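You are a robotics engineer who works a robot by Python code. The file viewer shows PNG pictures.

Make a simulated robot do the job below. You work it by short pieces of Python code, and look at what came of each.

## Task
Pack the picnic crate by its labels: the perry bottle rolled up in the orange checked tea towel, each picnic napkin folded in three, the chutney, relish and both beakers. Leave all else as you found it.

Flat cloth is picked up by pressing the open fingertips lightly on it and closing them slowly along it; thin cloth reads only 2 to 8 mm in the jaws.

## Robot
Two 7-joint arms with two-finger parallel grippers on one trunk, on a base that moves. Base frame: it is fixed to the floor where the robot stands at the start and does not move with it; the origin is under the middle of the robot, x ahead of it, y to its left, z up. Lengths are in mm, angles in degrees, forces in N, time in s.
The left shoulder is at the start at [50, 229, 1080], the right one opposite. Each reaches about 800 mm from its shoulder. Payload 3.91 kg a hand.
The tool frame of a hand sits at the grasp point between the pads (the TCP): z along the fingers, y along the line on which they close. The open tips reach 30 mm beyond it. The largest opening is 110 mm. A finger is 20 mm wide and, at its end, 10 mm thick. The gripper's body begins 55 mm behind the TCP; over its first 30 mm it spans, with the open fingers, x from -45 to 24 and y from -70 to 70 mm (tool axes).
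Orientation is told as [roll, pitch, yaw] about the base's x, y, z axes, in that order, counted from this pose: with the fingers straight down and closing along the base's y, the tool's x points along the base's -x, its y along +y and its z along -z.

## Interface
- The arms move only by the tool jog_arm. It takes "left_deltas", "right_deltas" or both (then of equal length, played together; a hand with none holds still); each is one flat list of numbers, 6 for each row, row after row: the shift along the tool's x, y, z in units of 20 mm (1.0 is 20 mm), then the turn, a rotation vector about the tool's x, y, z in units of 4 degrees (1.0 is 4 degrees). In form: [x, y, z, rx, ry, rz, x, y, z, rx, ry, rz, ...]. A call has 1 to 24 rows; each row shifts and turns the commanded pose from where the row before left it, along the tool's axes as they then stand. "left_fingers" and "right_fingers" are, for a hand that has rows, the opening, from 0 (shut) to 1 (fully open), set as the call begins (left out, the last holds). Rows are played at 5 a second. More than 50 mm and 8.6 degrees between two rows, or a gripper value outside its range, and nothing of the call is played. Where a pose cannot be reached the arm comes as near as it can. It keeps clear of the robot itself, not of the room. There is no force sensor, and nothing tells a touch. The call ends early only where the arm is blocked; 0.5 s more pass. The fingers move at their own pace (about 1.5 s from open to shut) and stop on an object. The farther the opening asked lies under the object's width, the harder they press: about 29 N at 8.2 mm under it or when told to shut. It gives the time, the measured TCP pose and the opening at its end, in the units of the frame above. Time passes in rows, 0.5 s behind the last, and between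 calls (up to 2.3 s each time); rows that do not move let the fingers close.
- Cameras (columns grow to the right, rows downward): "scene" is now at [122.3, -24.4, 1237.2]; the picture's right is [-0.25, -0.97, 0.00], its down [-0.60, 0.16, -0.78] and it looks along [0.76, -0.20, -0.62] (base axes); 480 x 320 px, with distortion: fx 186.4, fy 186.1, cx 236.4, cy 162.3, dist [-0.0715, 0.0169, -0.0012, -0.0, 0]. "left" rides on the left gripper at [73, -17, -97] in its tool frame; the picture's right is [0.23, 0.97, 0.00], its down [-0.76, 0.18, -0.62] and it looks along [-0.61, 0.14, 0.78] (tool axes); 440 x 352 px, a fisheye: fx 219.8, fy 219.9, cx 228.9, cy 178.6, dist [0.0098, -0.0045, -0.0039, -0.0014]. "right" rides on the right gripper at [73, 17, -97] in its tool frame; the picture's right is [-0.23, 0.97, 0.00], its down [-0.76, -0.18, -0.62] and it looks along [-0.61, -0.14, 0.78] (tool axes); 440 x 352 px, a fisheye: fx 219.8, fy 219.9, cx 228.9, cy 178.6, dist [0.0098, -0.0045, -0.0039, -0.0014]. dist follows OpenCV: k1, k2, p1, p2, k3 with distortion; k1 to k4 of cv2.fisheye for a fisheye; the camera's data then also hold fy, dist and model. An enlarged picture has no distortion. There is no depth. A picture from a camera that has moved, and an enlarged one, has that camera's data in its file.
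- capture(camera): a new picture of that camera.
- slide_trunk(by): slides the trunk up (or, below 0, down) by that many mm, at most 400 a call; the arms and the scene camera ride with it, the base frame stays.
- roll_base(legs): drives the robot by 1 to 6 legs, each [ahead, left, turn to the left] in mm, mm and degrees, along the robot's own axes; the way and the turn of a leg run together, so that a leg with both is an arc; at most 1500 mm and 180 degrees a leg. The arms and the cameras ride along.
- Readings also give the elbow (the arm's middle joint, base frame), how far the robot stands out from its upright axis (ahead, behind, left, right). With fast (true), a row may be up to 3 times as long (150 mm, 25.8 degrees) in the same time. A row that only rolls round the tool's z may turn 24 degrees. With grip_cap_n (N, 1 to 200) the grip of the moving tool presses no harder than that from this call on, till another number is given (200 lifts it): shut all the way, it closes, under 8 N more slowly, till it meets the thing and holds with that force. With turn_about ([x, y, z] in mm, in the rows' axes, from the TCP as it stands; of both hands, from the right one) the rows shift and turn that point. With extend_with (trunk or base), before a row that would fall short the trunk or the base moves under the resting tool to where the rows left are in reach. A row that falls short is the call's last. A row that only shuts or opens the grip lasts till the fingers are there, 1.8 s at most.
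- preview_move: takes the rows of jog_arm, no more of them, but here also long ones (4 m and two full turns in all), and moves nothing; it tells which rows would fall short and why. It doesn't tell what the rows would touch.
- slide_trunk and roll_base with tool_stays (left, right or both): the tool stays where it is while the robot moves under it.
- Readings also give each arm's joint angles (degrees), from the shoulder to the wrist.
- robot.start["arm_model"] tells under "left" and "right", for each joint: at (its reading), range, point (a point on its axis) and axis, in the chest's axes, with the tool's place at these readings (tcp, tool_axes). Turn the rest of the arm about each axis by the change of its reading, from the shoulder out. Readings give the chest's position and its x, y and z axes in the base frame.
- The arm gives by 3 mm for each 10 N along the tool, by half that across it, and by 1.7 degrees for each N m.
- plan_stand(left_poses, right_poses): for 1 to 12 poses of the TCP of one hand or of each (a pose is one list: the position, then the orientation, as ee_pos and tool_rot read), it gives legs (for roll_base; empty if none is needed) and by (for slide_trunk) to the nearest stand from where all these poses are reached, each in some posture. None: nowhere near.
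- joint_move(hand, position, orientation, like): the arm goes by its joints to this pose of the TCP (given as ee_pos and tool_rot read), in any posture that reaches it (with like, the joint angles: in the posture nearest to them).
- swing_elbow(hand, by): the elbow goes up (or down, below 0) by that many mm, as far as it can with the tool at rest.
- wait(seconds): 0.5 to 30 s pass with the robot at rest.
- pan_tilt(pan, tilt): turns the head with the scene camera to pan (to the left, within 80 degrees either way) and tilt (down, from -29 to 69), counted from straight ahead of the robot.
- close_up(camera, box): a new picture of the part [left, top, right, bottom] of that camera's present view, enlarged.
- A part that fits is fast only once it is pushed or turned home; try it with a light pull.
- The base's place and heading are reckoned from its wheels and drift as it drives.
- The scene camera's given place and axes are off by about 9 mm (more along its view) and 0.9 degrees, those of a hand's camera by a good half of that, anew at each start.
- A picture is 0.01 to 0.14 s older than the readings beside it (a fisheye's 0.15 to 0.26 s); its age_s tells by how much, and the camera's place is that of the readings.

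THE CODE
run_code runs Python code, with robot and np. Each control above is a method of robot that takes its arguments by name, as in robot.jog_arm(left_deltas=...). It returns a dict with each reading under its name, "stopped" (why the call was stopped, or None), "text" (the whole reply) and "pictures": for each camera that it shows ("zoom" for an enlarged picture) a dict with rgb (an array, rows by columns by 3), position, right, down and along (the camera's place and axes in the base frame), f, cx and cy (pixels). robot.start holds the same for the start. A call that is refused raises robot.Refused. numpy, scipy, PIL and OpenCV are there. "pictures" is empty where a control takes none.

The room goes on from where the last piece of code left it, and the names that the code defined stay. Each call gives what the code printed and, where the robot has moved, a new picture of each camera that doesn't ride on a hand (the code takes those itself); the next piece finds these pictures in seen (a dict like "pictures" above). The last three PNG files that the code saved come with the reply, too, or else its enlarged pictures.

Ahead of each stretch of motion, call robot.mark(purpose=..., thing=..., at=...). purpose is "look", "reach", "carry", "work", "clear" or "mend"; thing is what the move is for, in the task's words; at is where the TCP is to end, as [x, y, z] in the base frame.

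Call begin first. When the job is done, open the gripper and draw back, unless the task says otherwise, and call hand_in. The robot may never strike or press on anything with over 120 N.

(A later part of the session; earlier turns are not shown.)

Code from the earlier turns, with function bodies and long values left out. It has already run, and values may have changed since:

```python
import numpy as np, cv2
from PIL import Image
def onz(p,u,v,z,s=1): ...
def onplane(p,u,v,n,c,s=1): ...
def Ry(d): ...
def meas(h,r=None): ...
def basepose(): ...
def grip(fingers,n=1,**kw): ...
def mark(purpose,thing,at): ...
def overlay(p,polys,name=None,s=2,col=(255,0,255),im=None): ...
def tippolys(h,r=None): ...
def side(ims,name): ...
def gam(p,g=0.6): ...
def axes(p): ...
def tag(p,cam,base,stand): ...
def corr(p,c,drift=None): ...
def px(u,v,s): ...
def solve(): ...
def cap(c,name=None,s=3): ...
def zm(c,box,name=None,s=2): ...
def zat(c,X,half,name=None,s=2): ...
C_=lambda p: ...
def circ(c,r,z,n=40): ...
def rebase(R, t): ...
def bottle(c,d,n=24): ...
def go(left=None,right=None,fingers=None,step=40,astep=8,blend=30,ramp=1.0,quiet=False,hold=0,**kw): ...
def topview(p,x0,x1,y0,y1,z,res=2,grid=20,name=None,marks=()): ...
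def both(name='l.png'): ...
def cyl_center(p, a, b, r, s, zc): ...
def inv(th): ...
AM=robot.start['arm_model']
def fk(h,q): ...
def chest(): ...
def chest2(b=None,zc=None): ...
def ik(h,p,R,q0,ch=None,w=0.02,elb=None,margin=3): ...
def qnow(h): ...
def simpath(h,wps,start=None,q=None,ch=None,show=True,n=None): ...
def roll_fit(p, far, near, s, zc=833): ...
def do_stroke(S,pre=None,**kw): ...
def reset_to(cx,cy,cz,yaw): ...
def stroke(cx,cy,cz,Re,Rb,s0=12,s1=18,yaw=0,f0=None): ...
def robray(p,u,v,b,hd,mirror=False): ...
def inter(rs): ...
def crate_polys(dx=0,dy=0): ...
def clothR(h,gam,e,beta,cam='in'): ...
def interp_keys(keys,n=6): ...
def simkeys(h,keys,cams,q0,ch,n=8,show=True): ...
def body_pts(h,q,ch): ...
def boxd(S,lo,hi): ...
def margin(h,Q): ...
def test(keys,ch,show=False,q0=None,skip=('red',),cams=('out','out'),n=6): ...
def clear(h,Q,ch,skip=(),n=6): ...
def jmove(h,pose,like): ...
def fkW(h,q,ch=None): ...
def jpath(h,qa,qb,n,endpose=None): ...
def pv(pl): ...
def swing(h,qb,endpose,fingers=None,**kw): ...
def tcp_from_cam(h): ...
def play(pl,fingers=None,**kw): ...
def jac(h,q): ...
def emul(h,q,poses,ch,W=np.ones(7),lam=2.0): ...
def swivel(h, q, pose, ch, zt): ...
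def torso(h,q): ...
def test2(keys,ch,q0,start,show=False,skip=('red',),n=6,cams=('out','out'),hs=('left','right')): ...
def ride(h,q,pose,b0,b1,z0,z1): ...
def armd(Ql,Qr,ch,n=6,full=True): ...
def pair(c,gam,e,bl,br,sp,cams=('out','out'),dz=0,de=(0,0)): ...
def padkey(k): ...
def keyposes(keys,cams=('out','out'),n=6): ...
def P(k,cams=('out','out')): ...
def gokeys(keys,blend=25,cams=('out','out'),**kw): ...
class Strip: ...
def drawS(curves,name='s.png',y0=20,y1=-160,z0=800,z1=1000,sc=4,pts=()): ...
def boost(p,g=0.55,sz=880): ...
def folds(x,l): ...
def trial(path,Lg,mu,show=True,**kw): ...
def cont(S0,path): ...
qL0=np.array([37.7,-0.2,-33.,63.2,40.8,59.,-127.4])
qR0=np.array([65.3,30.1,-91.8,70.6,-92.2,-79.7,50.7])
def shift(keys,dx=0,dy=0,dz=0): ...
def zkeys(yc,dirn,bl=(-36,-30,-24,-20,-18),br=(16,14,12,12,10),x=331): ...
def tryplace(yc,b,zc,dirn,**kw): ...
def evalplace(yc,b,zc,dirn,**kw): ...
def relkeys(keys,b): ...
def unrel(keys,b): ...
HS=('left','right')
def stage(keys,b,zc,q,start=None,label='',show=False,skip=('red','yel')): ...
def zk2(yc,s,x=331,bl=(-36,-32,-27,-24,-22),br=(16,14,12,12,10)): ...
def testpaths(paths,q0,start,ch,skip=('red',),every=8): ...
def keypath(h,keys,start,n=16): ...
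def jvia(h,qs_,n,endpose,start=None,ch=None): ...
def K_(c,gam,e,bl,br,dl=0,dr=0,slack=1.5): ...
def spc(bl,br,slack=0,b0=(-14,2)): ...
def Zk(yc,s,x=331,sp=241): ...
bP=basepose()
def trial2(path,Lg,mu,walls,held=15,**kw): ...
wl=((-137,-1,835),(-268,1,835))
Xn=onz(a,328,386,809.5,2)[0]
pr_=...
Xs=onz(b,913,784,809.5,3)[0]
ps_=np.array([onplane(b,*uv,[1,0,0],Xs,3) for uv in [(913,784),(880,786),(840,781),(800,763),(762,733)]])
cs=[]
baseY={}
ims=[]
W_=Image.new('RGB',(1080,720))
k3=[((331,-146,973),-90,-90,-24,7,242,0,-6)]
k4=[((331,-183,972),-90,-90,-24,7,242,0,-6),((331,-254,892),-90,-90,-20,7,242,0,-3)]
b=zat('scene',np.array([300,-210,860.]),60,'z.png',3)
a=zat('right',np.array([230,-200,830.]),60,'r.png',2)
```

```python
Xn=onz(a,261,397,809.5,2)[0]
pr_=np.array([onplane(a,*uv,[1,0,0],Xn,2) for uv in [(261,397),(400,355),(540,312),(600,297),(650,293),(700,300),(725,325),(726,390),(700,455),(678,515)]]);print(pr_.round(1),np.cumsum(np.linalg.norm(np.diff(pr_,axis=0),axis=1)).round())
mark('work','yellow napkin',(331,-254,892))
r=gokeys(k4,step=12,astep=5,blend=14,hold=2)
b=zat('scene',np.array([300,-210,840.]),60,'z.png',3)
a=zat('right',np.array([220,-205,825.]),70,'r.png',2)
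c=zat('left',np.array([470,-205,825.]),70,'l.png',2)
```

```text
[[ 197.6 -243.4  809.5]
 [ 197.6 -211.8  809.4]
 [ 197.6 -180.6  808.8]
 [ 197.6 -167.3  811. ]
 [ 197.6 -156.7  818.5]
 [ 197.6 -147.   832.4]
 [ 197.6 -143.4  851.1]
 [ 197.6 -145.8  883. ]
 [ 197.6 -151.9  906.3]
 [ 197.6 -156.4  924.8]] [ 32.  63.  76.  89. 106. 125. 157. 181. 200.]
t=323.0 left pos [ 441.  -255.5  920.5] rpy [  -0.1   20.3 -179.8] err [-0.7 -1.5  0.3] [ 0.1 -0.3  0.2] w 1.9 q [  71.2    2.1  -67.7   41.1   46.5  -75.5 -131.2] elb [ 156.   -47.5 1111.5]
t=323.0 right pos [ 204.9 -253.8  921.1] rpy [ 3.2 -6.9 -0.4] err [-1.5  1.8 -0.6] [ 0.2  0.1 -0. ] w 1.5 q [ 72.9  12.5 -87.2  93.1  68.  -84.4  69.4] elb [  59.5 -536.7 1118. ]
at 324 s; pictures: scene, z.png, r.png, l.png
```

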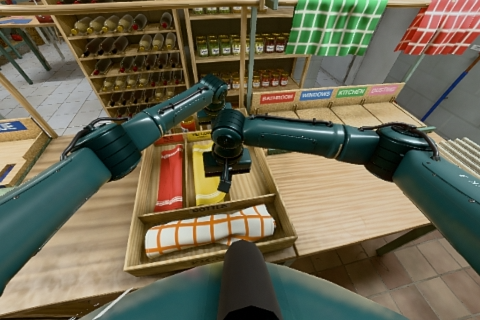

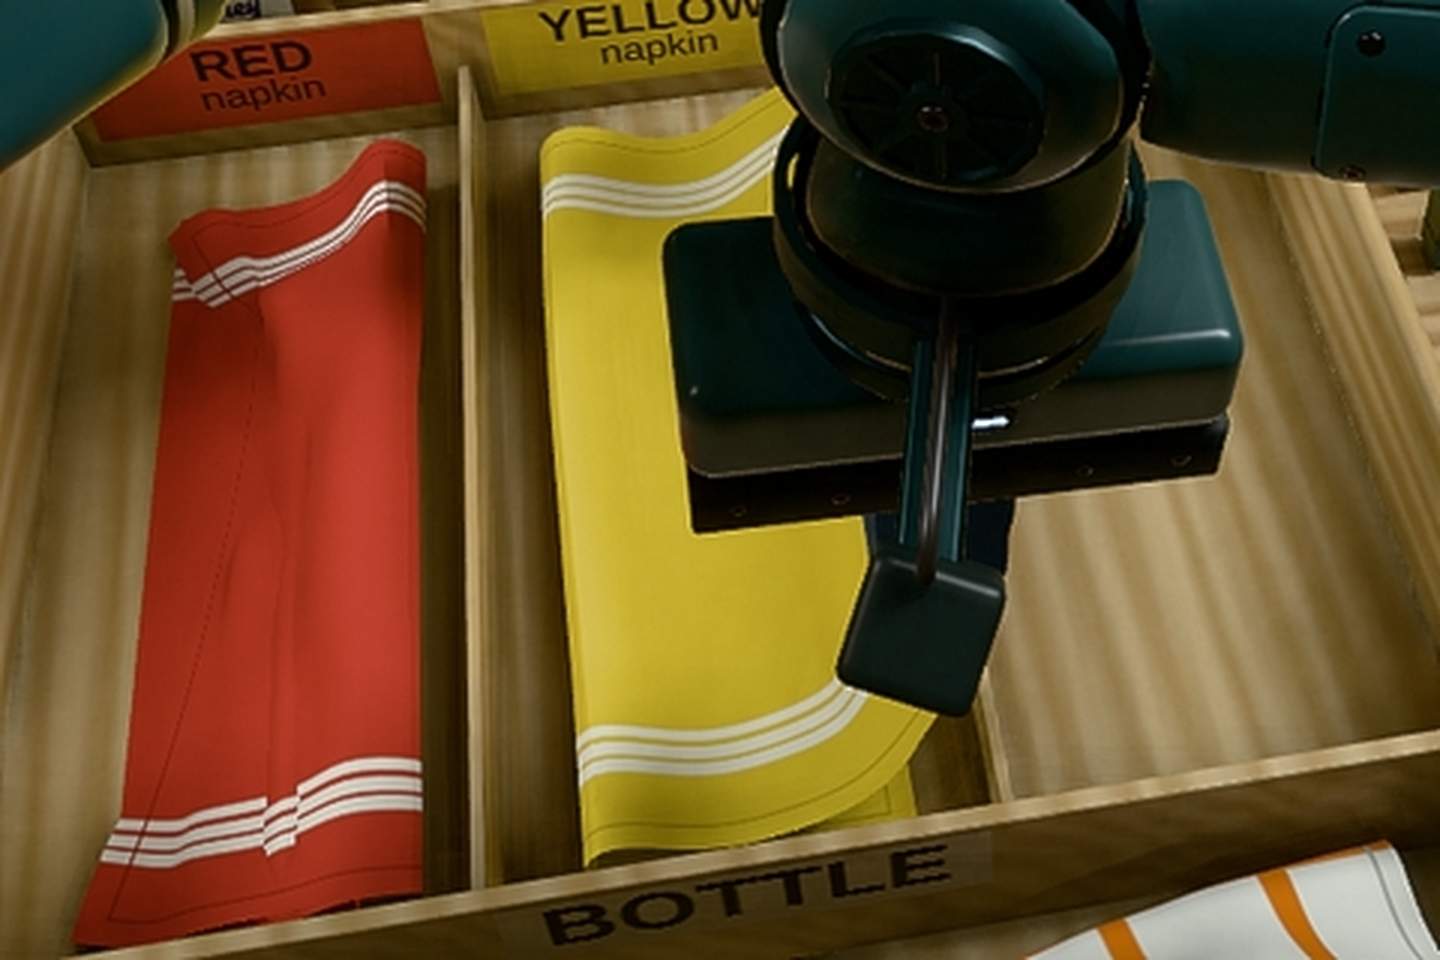

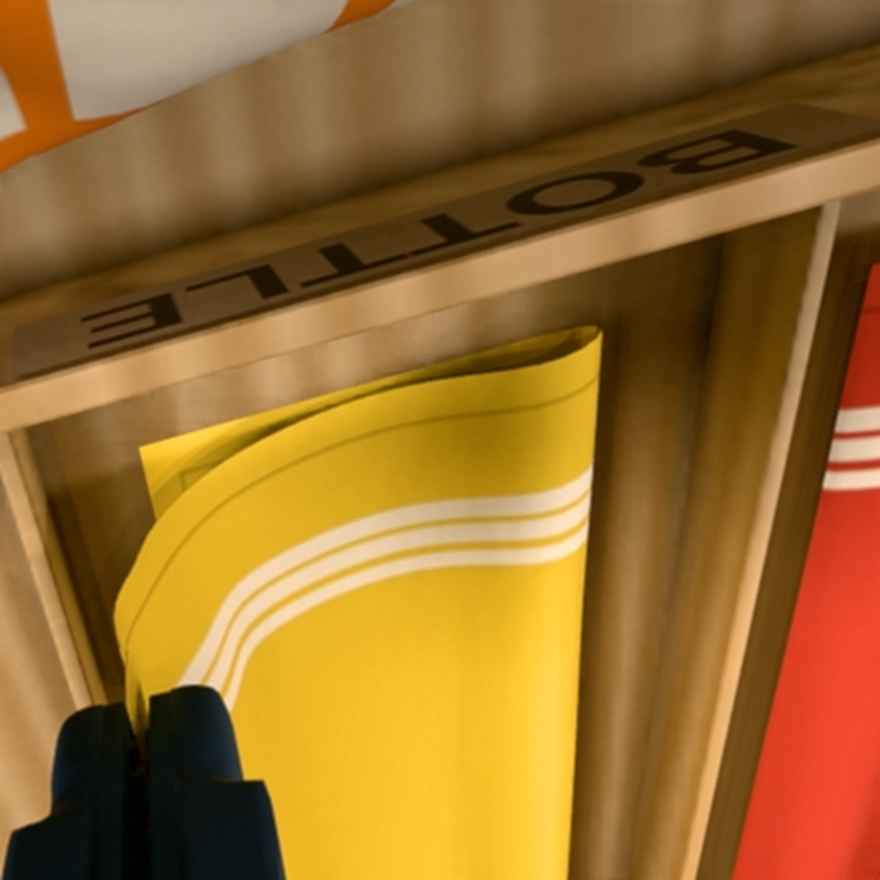

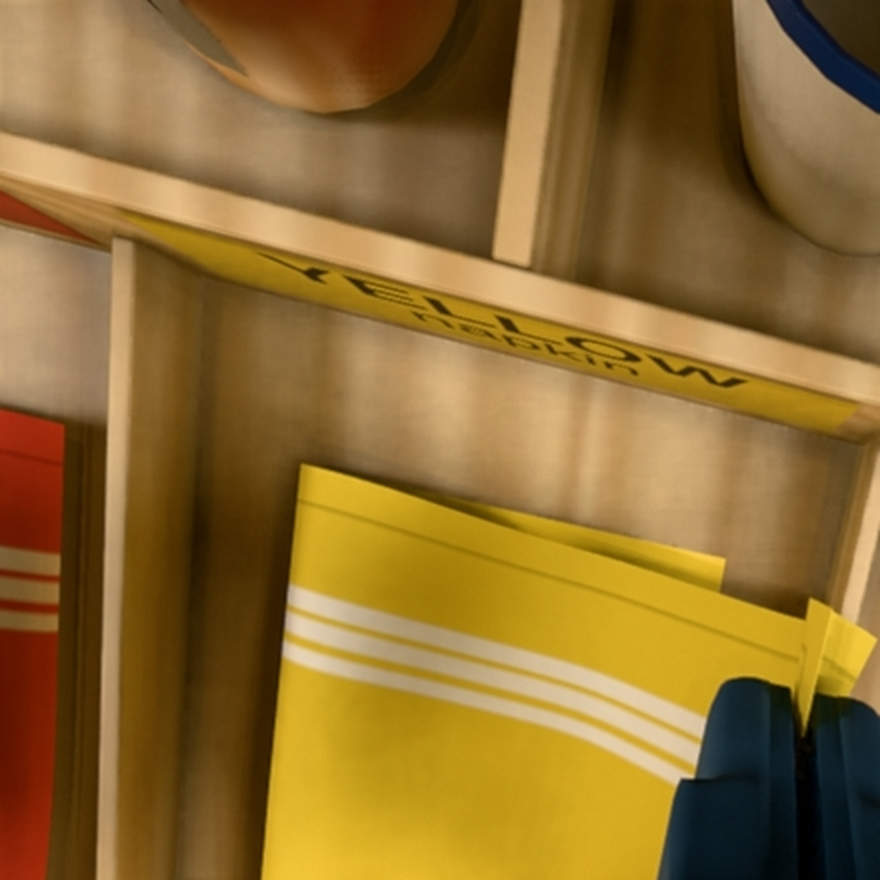

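```python
Xn=onz(a,139,448,809.5,2)[0]; print(onz(a,139,448,809.5,2).round(1),onz(c,725,560,809.5,2).round(1),onz(c,301,463,816,2).round(1))
pr_=np.array([onplane(a,*uv,[1,0,0],Xn,2) for uv in [(139,448),(400,372),(560,330),(590,325),(602,335),(585,348),(540,362),(470,375),(400,388),(340,403),(270,436),(200,482),(150,540),(118,598)]]);print(pr_.round(1),np.cumsum(np.linalg.norm(np.diff(pr_,axis=0),axis=1)).round())
b2={}
for Lg in (12,16,22):
    S=Strip(Lg,0.8,muc=0.8,held=30,walls=wl,L=277,N=55); z0=809.5+(55-S.nh)*S.l; S.init((-244,z0+3)); S.run([(-244,z0+3,0),(-243,z0,0),(-226,z0-8,0),(-204,1033,0),(-146,972,0),(-183,971,0),(-254,891,0)],ds=1.5); b2[Lg]=S
drawS([S.x for S in b2.values()],y0=-130,y1=-290,z1=900,sc=6,pts=pr_[:,1:])
```

```text
[ 197.6 -245.   809.5] [ 474.5 -246.   809.5] [ 474.4 -161.   816. ]
[[ 197.6 -245.   809.5]
 [ 197.6 -193.2  807.8]
 [ 197.6 -163.3  809. ]
 [ 197.6 -158.4  810.6]
 [ 197.6 -158.7  817. ]
 [ 197.6 -163.2  820.8]
 [ 197.6 -171.5  821.5]
 [ 197.6 -183.1  818.6]
 [ 197.6 -195.2  815.6]
 [ 197.6 -206.4  814.9]
 [ 197.6 -220.9  821.3]
 [ 197.6 -235.7  833.3]
 [ 197.6 -246.4  851. ]
 [ 197.6 -253.1  868.1]] [ 52.  82.  87.  93.  99. 107. 119. 132. 143. 159. 178. 199. 217.]
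at 324 s; pictures: s.png
```

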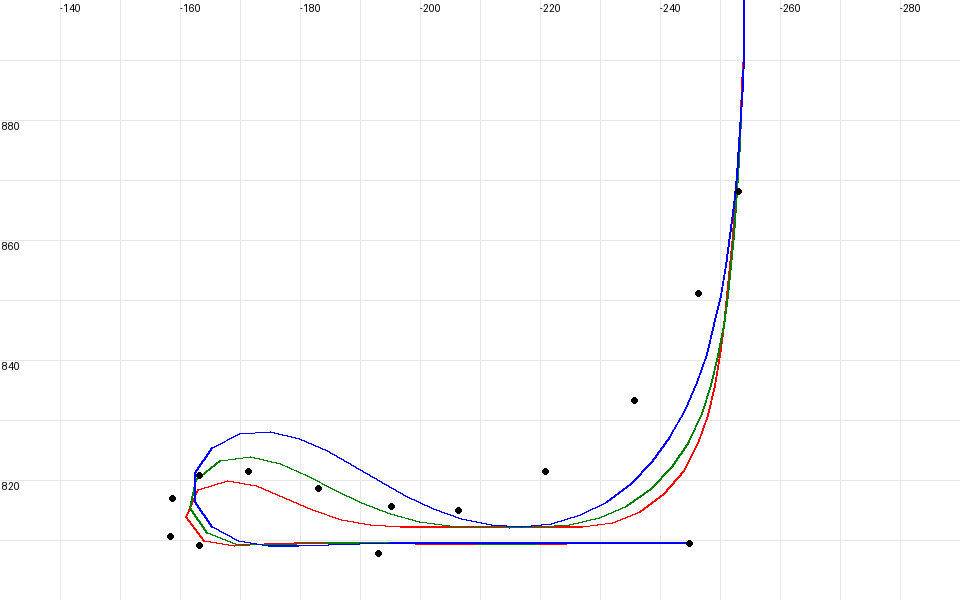

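```python
k5=[((331,-256,885),-90,-90,-20,7,242,0,-3),((331,-228,875),-90,-88,-19,7,242,0,-2),((331,-199,851),-90,-83,-17,6,242,0,0),((331,-184,826),-90,-78,-16,5,242,0,0)]
k6=[((331,-166,829),-90,-84,-16,5,242,0,0),((331,-162,870),-90,-90,-17,6,242,0,0),((325,-170,935),-90,-90,-20,10,242,0,-4)]
q=stage(k5+k6,bP,1209,{h:qnow(h) for h in HS},start={h:meas(h) for h in HS},show=True)
```

```text
-- 
left err 0 jump 2 torso 48 margin [ 99.  24.  79.  37. 108.  31.  31.] {'floor': (13, 3.0, 10)}
     0 [  71.    1.  -68.   39.   47.  -74. -132.] [ 154.  -55. 1113.]
     1 [  68.    7.  -67.   45.   48.  -74. -133.] [ 156.  -22. 1101.]
     2 [  64.   13.  -64.   48.   52.  -70. -137.] [ 151.   11. 1085.]
     3 [  61.   15.  -61.   47.   56.  -65. -141.] [ 144.   27. 1070.]
     4 [  62.   16.  -64.   48.   53.  -69. -140.] [ 147.   28. 1076.]
     5 [  66.   16.  -66.   52.   50.  -77. -136.] [ 155.   28. 1095.]
     6 [  70.   19.  -65.   63.   50.  -84. -131.] [ 161.   44. 1115.]
right err 0 jump 2 torso 20 margin [94. 11. 50. 51. 97. 26. 95.] {'divB': (17, 2.8, 11), 'roll': (21, 3.0, 12), 'floor': (13, 3.0, 10)}
     0 [ 72.  13. -88.  93.  67. -84.  70.] [  58. -540. 1115.]
     1 [ 72.   6. -90.  88.  66. -85.  71.] [  68. -505. 1113.]
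     2 [ 71.  -4. -94.  76.  64. -88.  72.] [  74. -448. 1108.]
     3 [ 69. -12. -97.  66.  63. -89.  70.] [  70. -407. 1100.]
     4 [ 69. -10. -95.  68.  64. -86.  70.] [  70. -414. 1097.]
     5 [ 71.  -6. -90.  76.  66. -85.  72.] [  75. -440. 1109.]
     6 [ 76.   0. -85.  89.  67. -88.  77.] [  80. -473. 1134.]
  arms (16, 3.0, (2, 5))
at 324 s; pictures: none, as the robot has not moved
```

```python
k5=[((331,-256,885),-90,-90,-20,7,242,0,-3),((331,-228,875),-90,-88,-19,7,242,0,-2),((331,-199,851),-90,-84,-18,7,242,0,0),((331,-184,826),-90,-80,-17,7,241.5,0,0)]
mark('work','yellow napkin',(331,-184,826))
r=gokeys(k5,step=10,astep=4,blend=10,hold=2)
b=zat('scene',np.array([300,-210,840.]),60,'z.png',3)
a=zat('right',np.array([200,-205,820.]),85,'r.png',2)
c=zat('left',np.array([470,-205,820.]),85,'l.png',2)
```

```text
t=326.6 left pos [ 442.  -179.2  852.6] rpy [  10.4   16.6 -176.9] err [-1.  -0.2 -1.7] [0.  0.1 0.1] w 1.9 q [  61.    15.5  -61.7   48.9   53.2  -66.1 -138.7] elb [ 143.    27.7 1066.6]
t=326.6 right pos [ 204.1 -177.6  854.2] rpy [-10.1  -7.1   1.4] err [-2.5  1.2 -1.1] [-0.  -0.2  0.2] w 1.5 q [ 69.5  -9.7 -97.1  70.2  61.8 -87.5  71.9] elb [  67.5 -418.1 1099.1]
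at 327 s; pictures: scene, z.png, r.png, l.png
```

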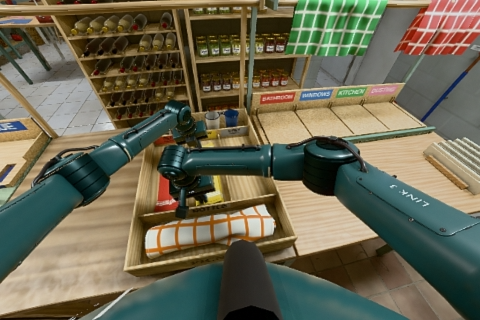

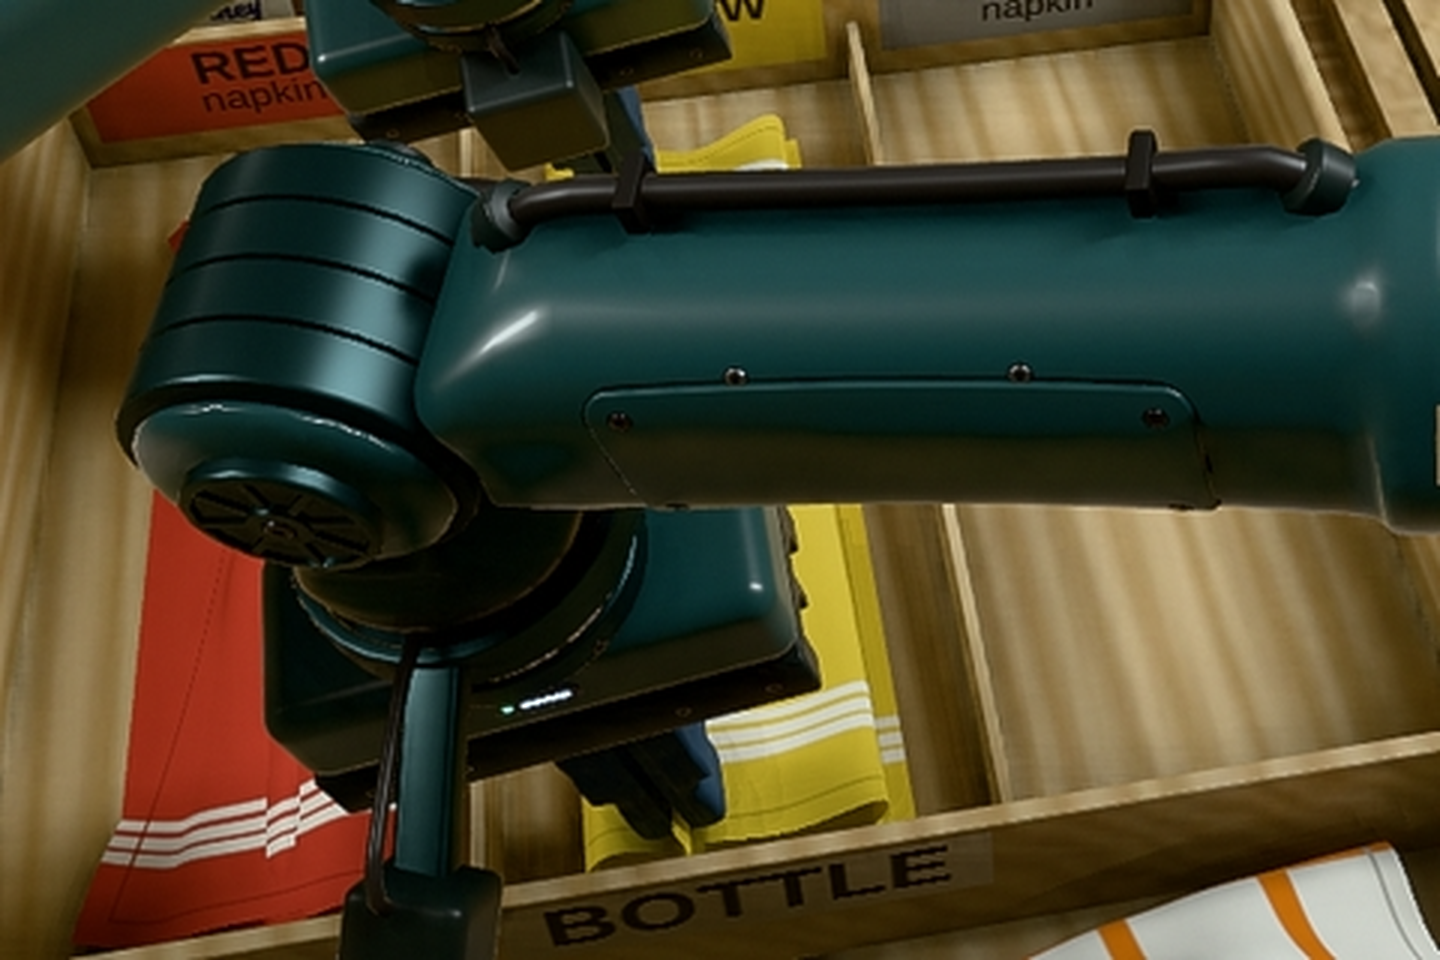

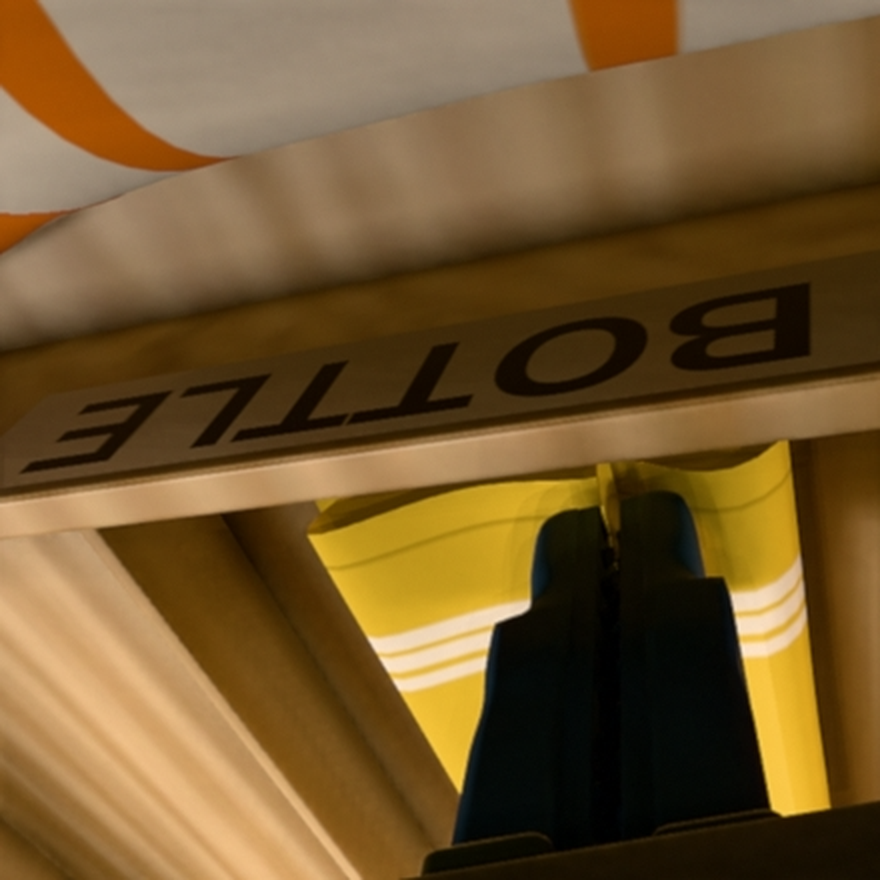

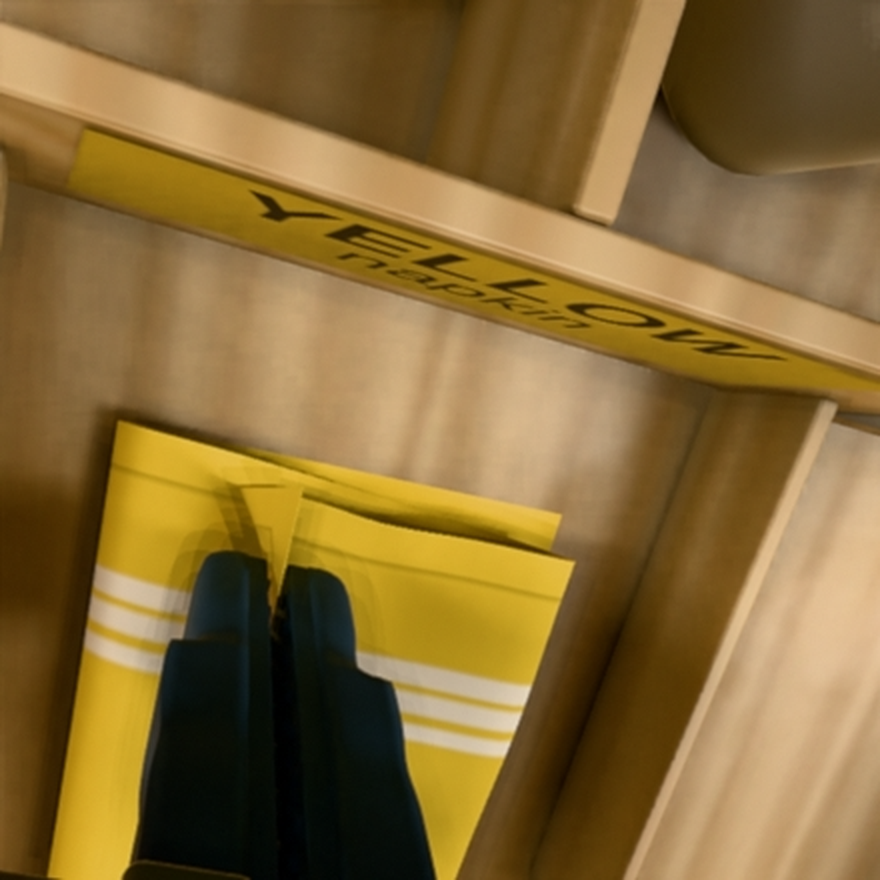

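```python
mark('clear','yellow napkin',(325,-170,935))
r=grip({'left':18,'right':18},n=1)
k6=[((331,-164,829),-90,-86,-17,7,242,0,0),((331,-160,870),-90,-90,-18,8,242,0,0),((325,-172,935),-90,-90,-20,10,242,0,-4)]
r=gokeys(k6,step=14,astep=4,blend=6,hold=2)
b=zat('scene',np.array([300,-210,840.]),60,'z.png',3)
a=zat('right',np.array([220,-205,820.]),70,'r.png',2)
c=zat('left',np.array([460,-205,820.]),70,'l.png',2)
```

```text
t=327.4 left pos [ 442.4 -179.1  854.7] rpy [  10.4   16.7 -176.9] err [-0.6 -0.1  0.4] [0.  0.  0.1] w 18.1 q [  61.1   15.5  -61.7   49.1   53.2  -66.2 -138.6] elb [ 143.    27.7 1066.6]
t=327.4 right pos [ 204.2 -177.8  854.2] rpy [-10.1  -7.1   1.4] err [-2.4  1.  -1.1] [-0.  -0.2  0.2] w 17.8 q [ 69.5  -9.6 -97.1  70.2  61.8 -87.5  71.9] elb [  67.5 -418.1 1099.1]
t=330.2 left pos [ 435.2 -170.3  962.5] rpy [  0.1  20.1 180. ] err [-0.6  1.7 -0.7] [-0.1 -0.1 -0. ] w 18.1 q [  70.5   19.6  -65.5   63.4   50.4  -83.5 -130.5] elb [ 163.8   44.5 1115.3]
t=330.2 right pos [ 196.8 -174.3  963.9] rpy [  4.2 -10.1  -0.6] err [-1.9 -0.2 -0.6] [ 0.1 -0.1  0.1] w 17.8 q [ 75.7   0.3 -85.1  89.7  66.7 -88.4  76.9] elb [  75.9 -474.1 1131.1]
at 330 s; pictures: scene, z.png, r.png, l.png
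```

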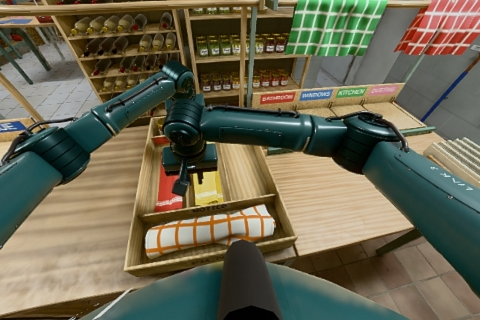

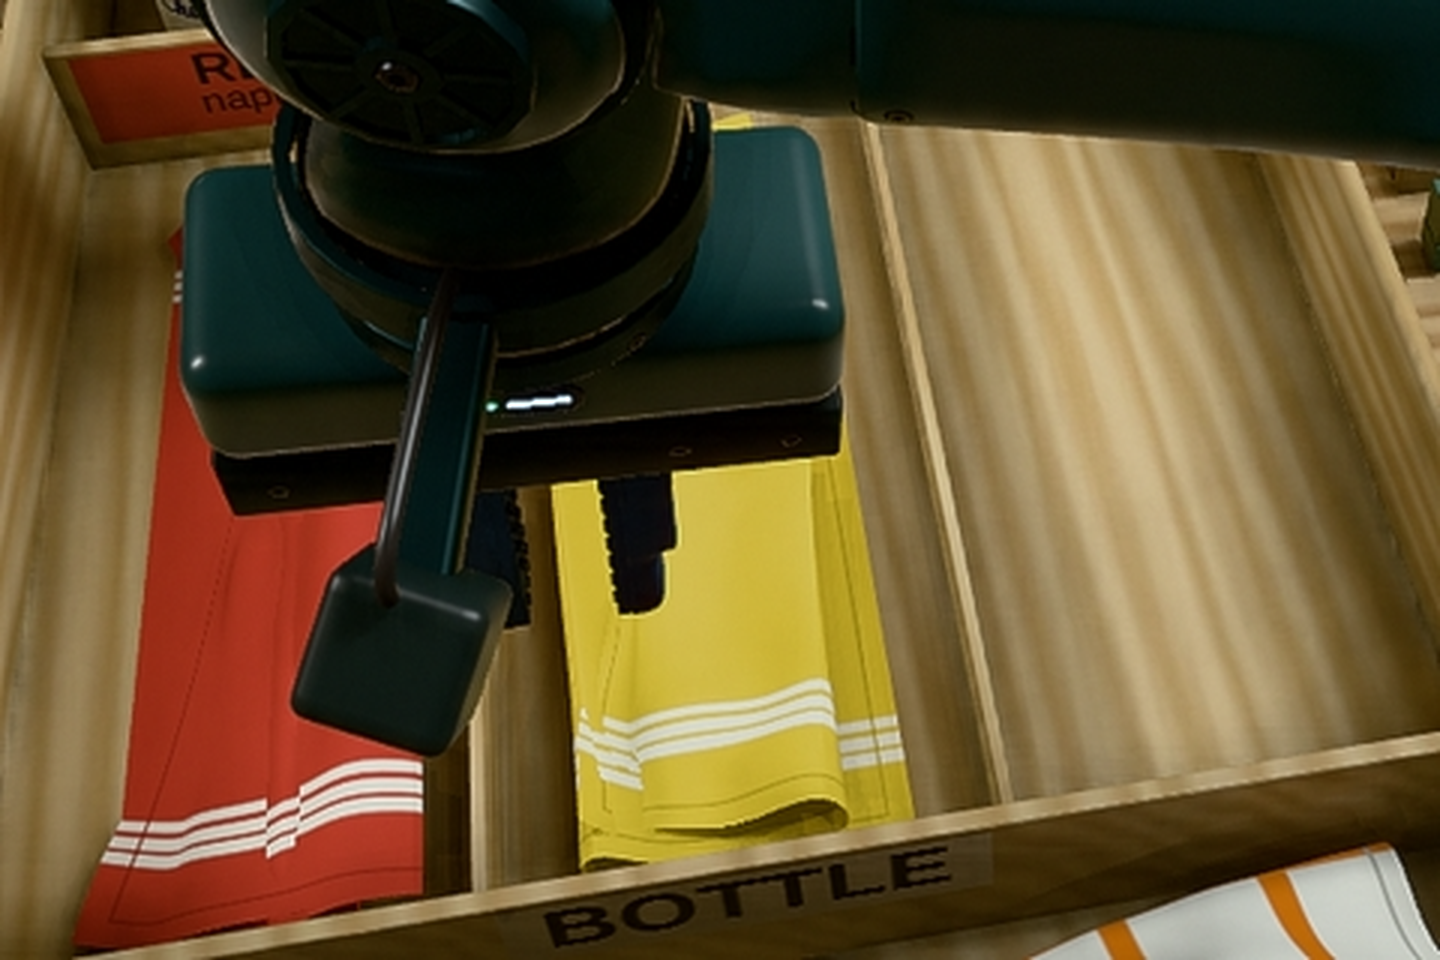

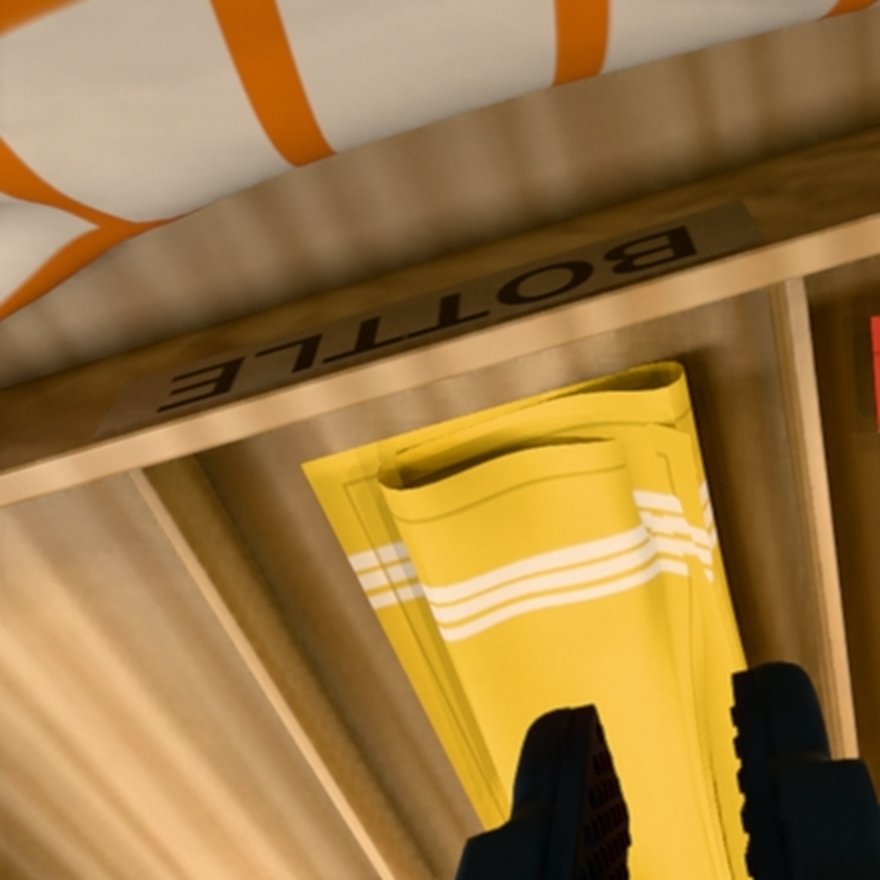

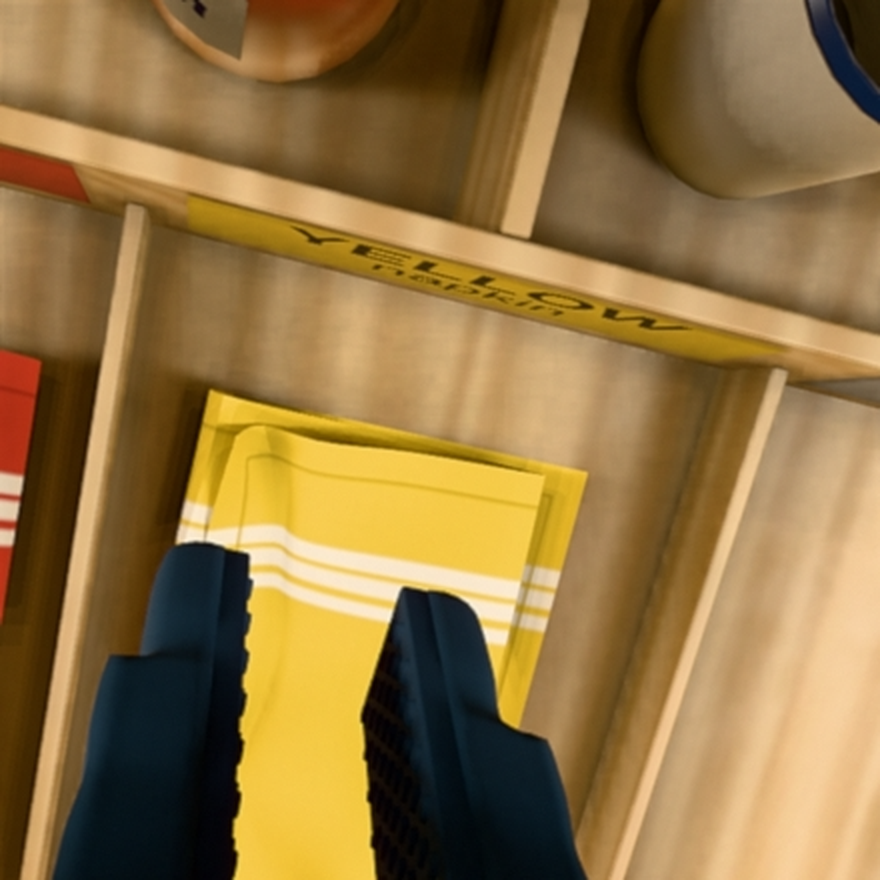

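```python
a1=zat('right',np.array([205,-200,818.]),42,None);b1=zat('scene',np.array([215,-200,818.]),24,None);c1=zat('left',np.array([465,-200,818.]),42,None)
boost(a1,0.9,1320).save('r.png');boost(b1,0.9,1440).save('z.png');boost(c1,0.9,880).save('l.png')
print(onz(a,301,463,809.5,2).round(1),onz(a,682,365,813,2).round(1),onz(a,377,478,818,2).round(1),onz(a,688,432,822,2).round(1))
print(onz(c,587,472,809.5,2).round(1),onz(c,210,390,815,2).round(1),onz(c,543,477,821,2).round(1),onz(c,238,433,822,2).round(1))
```

```text
[ 197.7 -243.   809.5] [ 198.9 -154.7  813. ] [ 202.1 -226.   818. ] [ 209.3 -156.7  822. ]
[ 473.7 -244.9  809.5] [ 472.6 -156.4  815. ] [ 470.4 -231.6  821. ] [ 465.3 -163.8  822. ]
at 330 s; pictures: r.png, z.png, l.png
```

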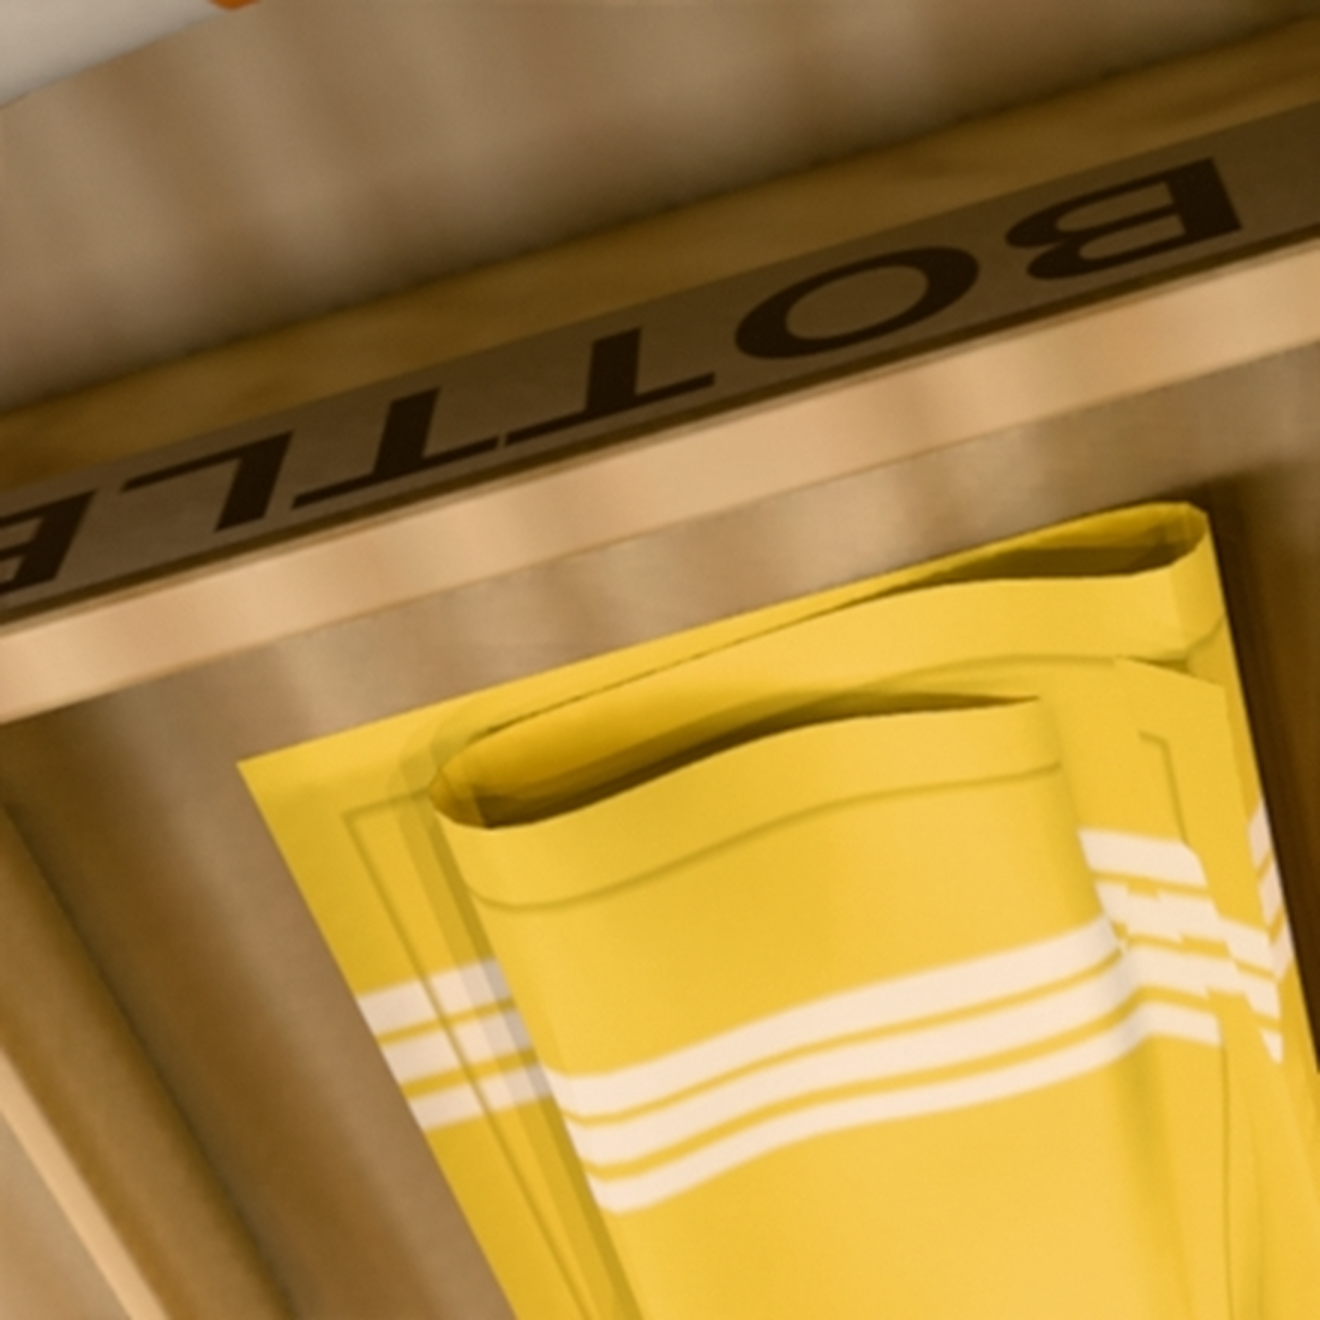

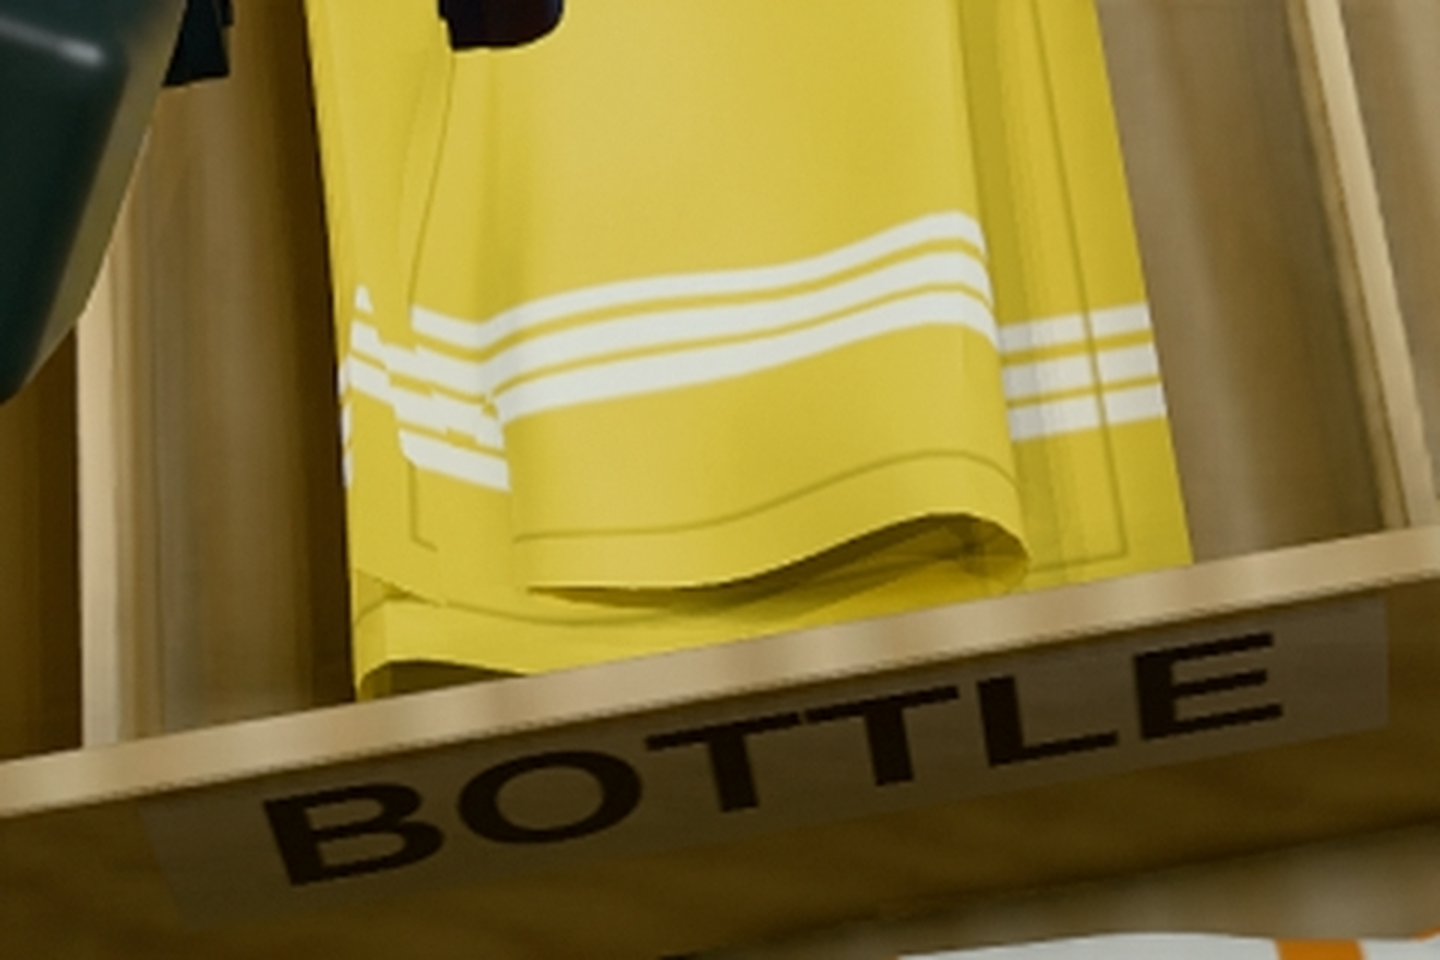

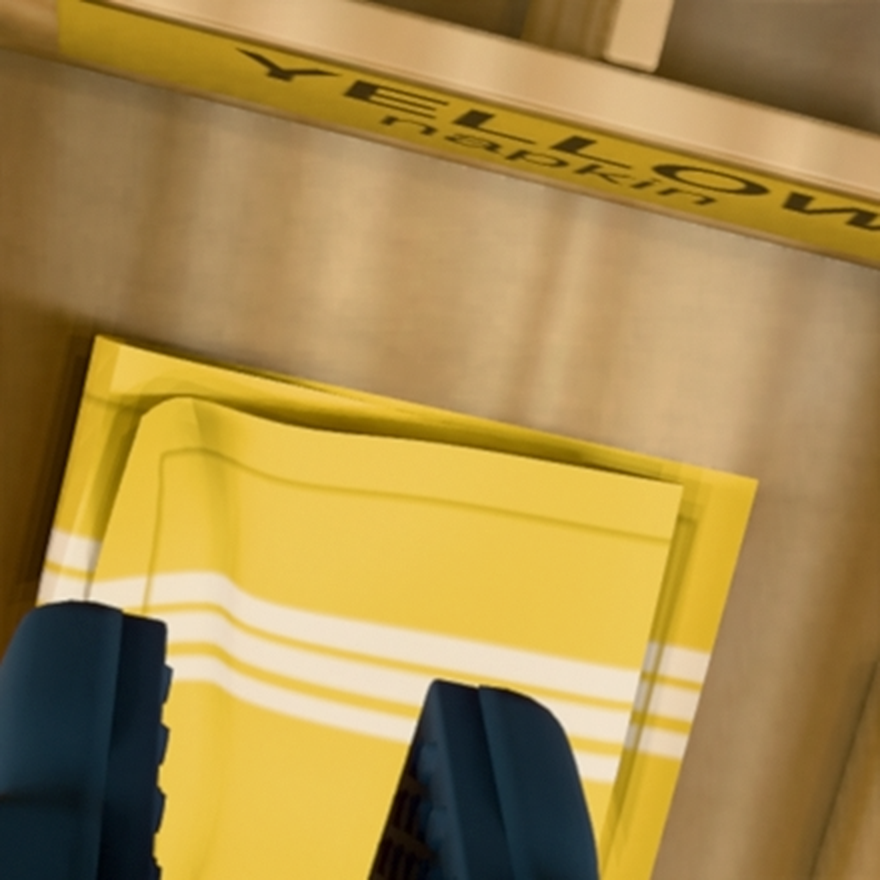

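```python
def sideR(h,az,pitch=0,roll=0):
    s=1 if h=='left' else -1
    z=np.array([np.cos(np.radians(az))*np.cos(np.radians(pitch)),-s*np.sin(np.radians(az))*np.cos(np.radians(pitch)),np.sin(np.radians(pitch))])
    x=np.array([0,0,1.])-z[2]*z; x/=np.linalg.norm(x); R=np.stack([x,np.cross(z,x),z],1)
    return Ry(roll)@R      # roll about the hem line: + turns the cloth's direction from up toward +X
def SP(c,sp,az,pitch=0,roll=0,dz=0,dx=0):
    out={}
    for h,s in (('left',1),('right',-1)):
        R=sideR(h,az,pitch,roll); out[h]=(np.array(c,float)+[s*dx/2,s*sp/2,s*dz/2]-30*R[:,2],R)
    return out
bS=(-160,135,0); chS=chest2(bS,1209)
g=SP((575,131,1347),243,50,-5)
rng=np.random.default_rng(0)
gB=P(((463,131,1138),0,53,-14,2,241))
for h,q0 in (('left',qL0),('right',qR0)):
    qb=ik(h,*gB[h],q0,chS)[0]; print(h,'now',qnow(h).round(),'bottom',qb.round())
    seen_=[]
    rg=np.array(AM[h]['range'])
    for i in range(40):
        q,ep,er,pts=ik(h,*g[h],rng.uniform(rg[:,0],rg[:,1]),chS,w=0.002)
        if ep<1 and er<1 and not any(np.abs(q-s).max()<35 for s in seen_): seen_.append(q); print('   ',q.round(),pts[3].round(),int(torso(h,q)))
    for nm,qq in (('from now',qnow(h)),('from bottom',qb)):
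        q,ep,er,pts=ik(h,*g[h],qq,chS); print(nm,q.round(),round(ep),pts[3].round())
```

```text
left now [  70.   20.  -66.   63.   50.  -84. -130.] bottom [  31.   -4.  -28.   66.   45.   61. -133.]
    [ 126.   21. -144.   50.   46.   39.  -89.] [ 137.  465. 1368.] 85
    [  90.  -13.   49.   50. -161.   83.  -59.] [ 195.  308. 1223.] 37
    [  81.    6.    1.   50. -118.   69.  -41.] [ 198.  397. 1182.] 69
    [ 88.  23. -42.  50. -79.  50. -38.] [ 181.  473. 1213.] 97
    [108. -19.  95.  50. 161.  83. -77.] [ 175.  282. 1300.] 22
    [ 82.  -1.  17.  50.  48. -75. 134.] [ 200.  362. 1187.] 57
    [108.  30. -94.  50. -22.  35. -57.] [ 155.  504. 1292.] 106
    [ 120.   27. -124.   50. -161.  -34.  103.] [ 142.  489. 1340.] 97
    [126.  -9. 144.  50. 120.  70. -94.] [ 149.  327. 1377.] 27
    [ 83.  15. -19.  50.  81. -60. 142.] [ 191.  437. 1190.] 84
    [ 98.  29. -71.  50. 131. -40. 134.] [ 166.  499. 1256.] 106
    [102. -19.  80.  50.  -7. -85. 109.] [ 183.  283. 1274.] 25
from now [ 106.   37.  -90.   73.   90.  -15. -169.] 18 [ 140.  534. 1281.]
from bottom [ 114.   29. -109.   50.   -2.   34.  -67.] 0 [ 148.  499. 1316.]
right now [ 76.   0. -85.  90.  67. -88.  77.] bottom [ 60.  25. -89.  73. -86. -83.  42.]
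    [ 96.  29. -64.  50. -55.  43. -44.] [ 168. -228. 1245.] 106
    [ 125.   22. -143.   50. -137.  -39.   92.] [ 136. -201. 1365.] 87
    [ 96.  29. -64.  50. 125. -43. 136.] [ 168. -228. 1245.] 106
    [ 82.   5.   4.  50.  60. -71. 137.] [ 198. -124. 1183.] 68
    [ 120.   27. -124.   50.   18.   35.  -77.] [ 142. -222. 1339.] 98
    [  84.   -5.   28.   50. -142.   79.  -50.] [ 200.  -76. 1197.] 51
    [119. -14. 123.  50. -42. -78.  92.] [ 161.  -33. 1348.] 23
    [ 94. -15.  59.  50.  11. -85. 117.] [ 193.  -32. 1239.] 34
    [122. -13. 130.  50. 132.  76. -90.] [ 157.  -41. 1358.] 24
from now [ 86.  22. -36.  50.  97. -53. 141.] 0 [ 182. -199. 1207.]
from bottom [ 95.  29. -62.  50. -58.  43. -43.] 0 [ 169. -227. 1242.]
at 330 s; pictures: none, as the robot has not moved
```

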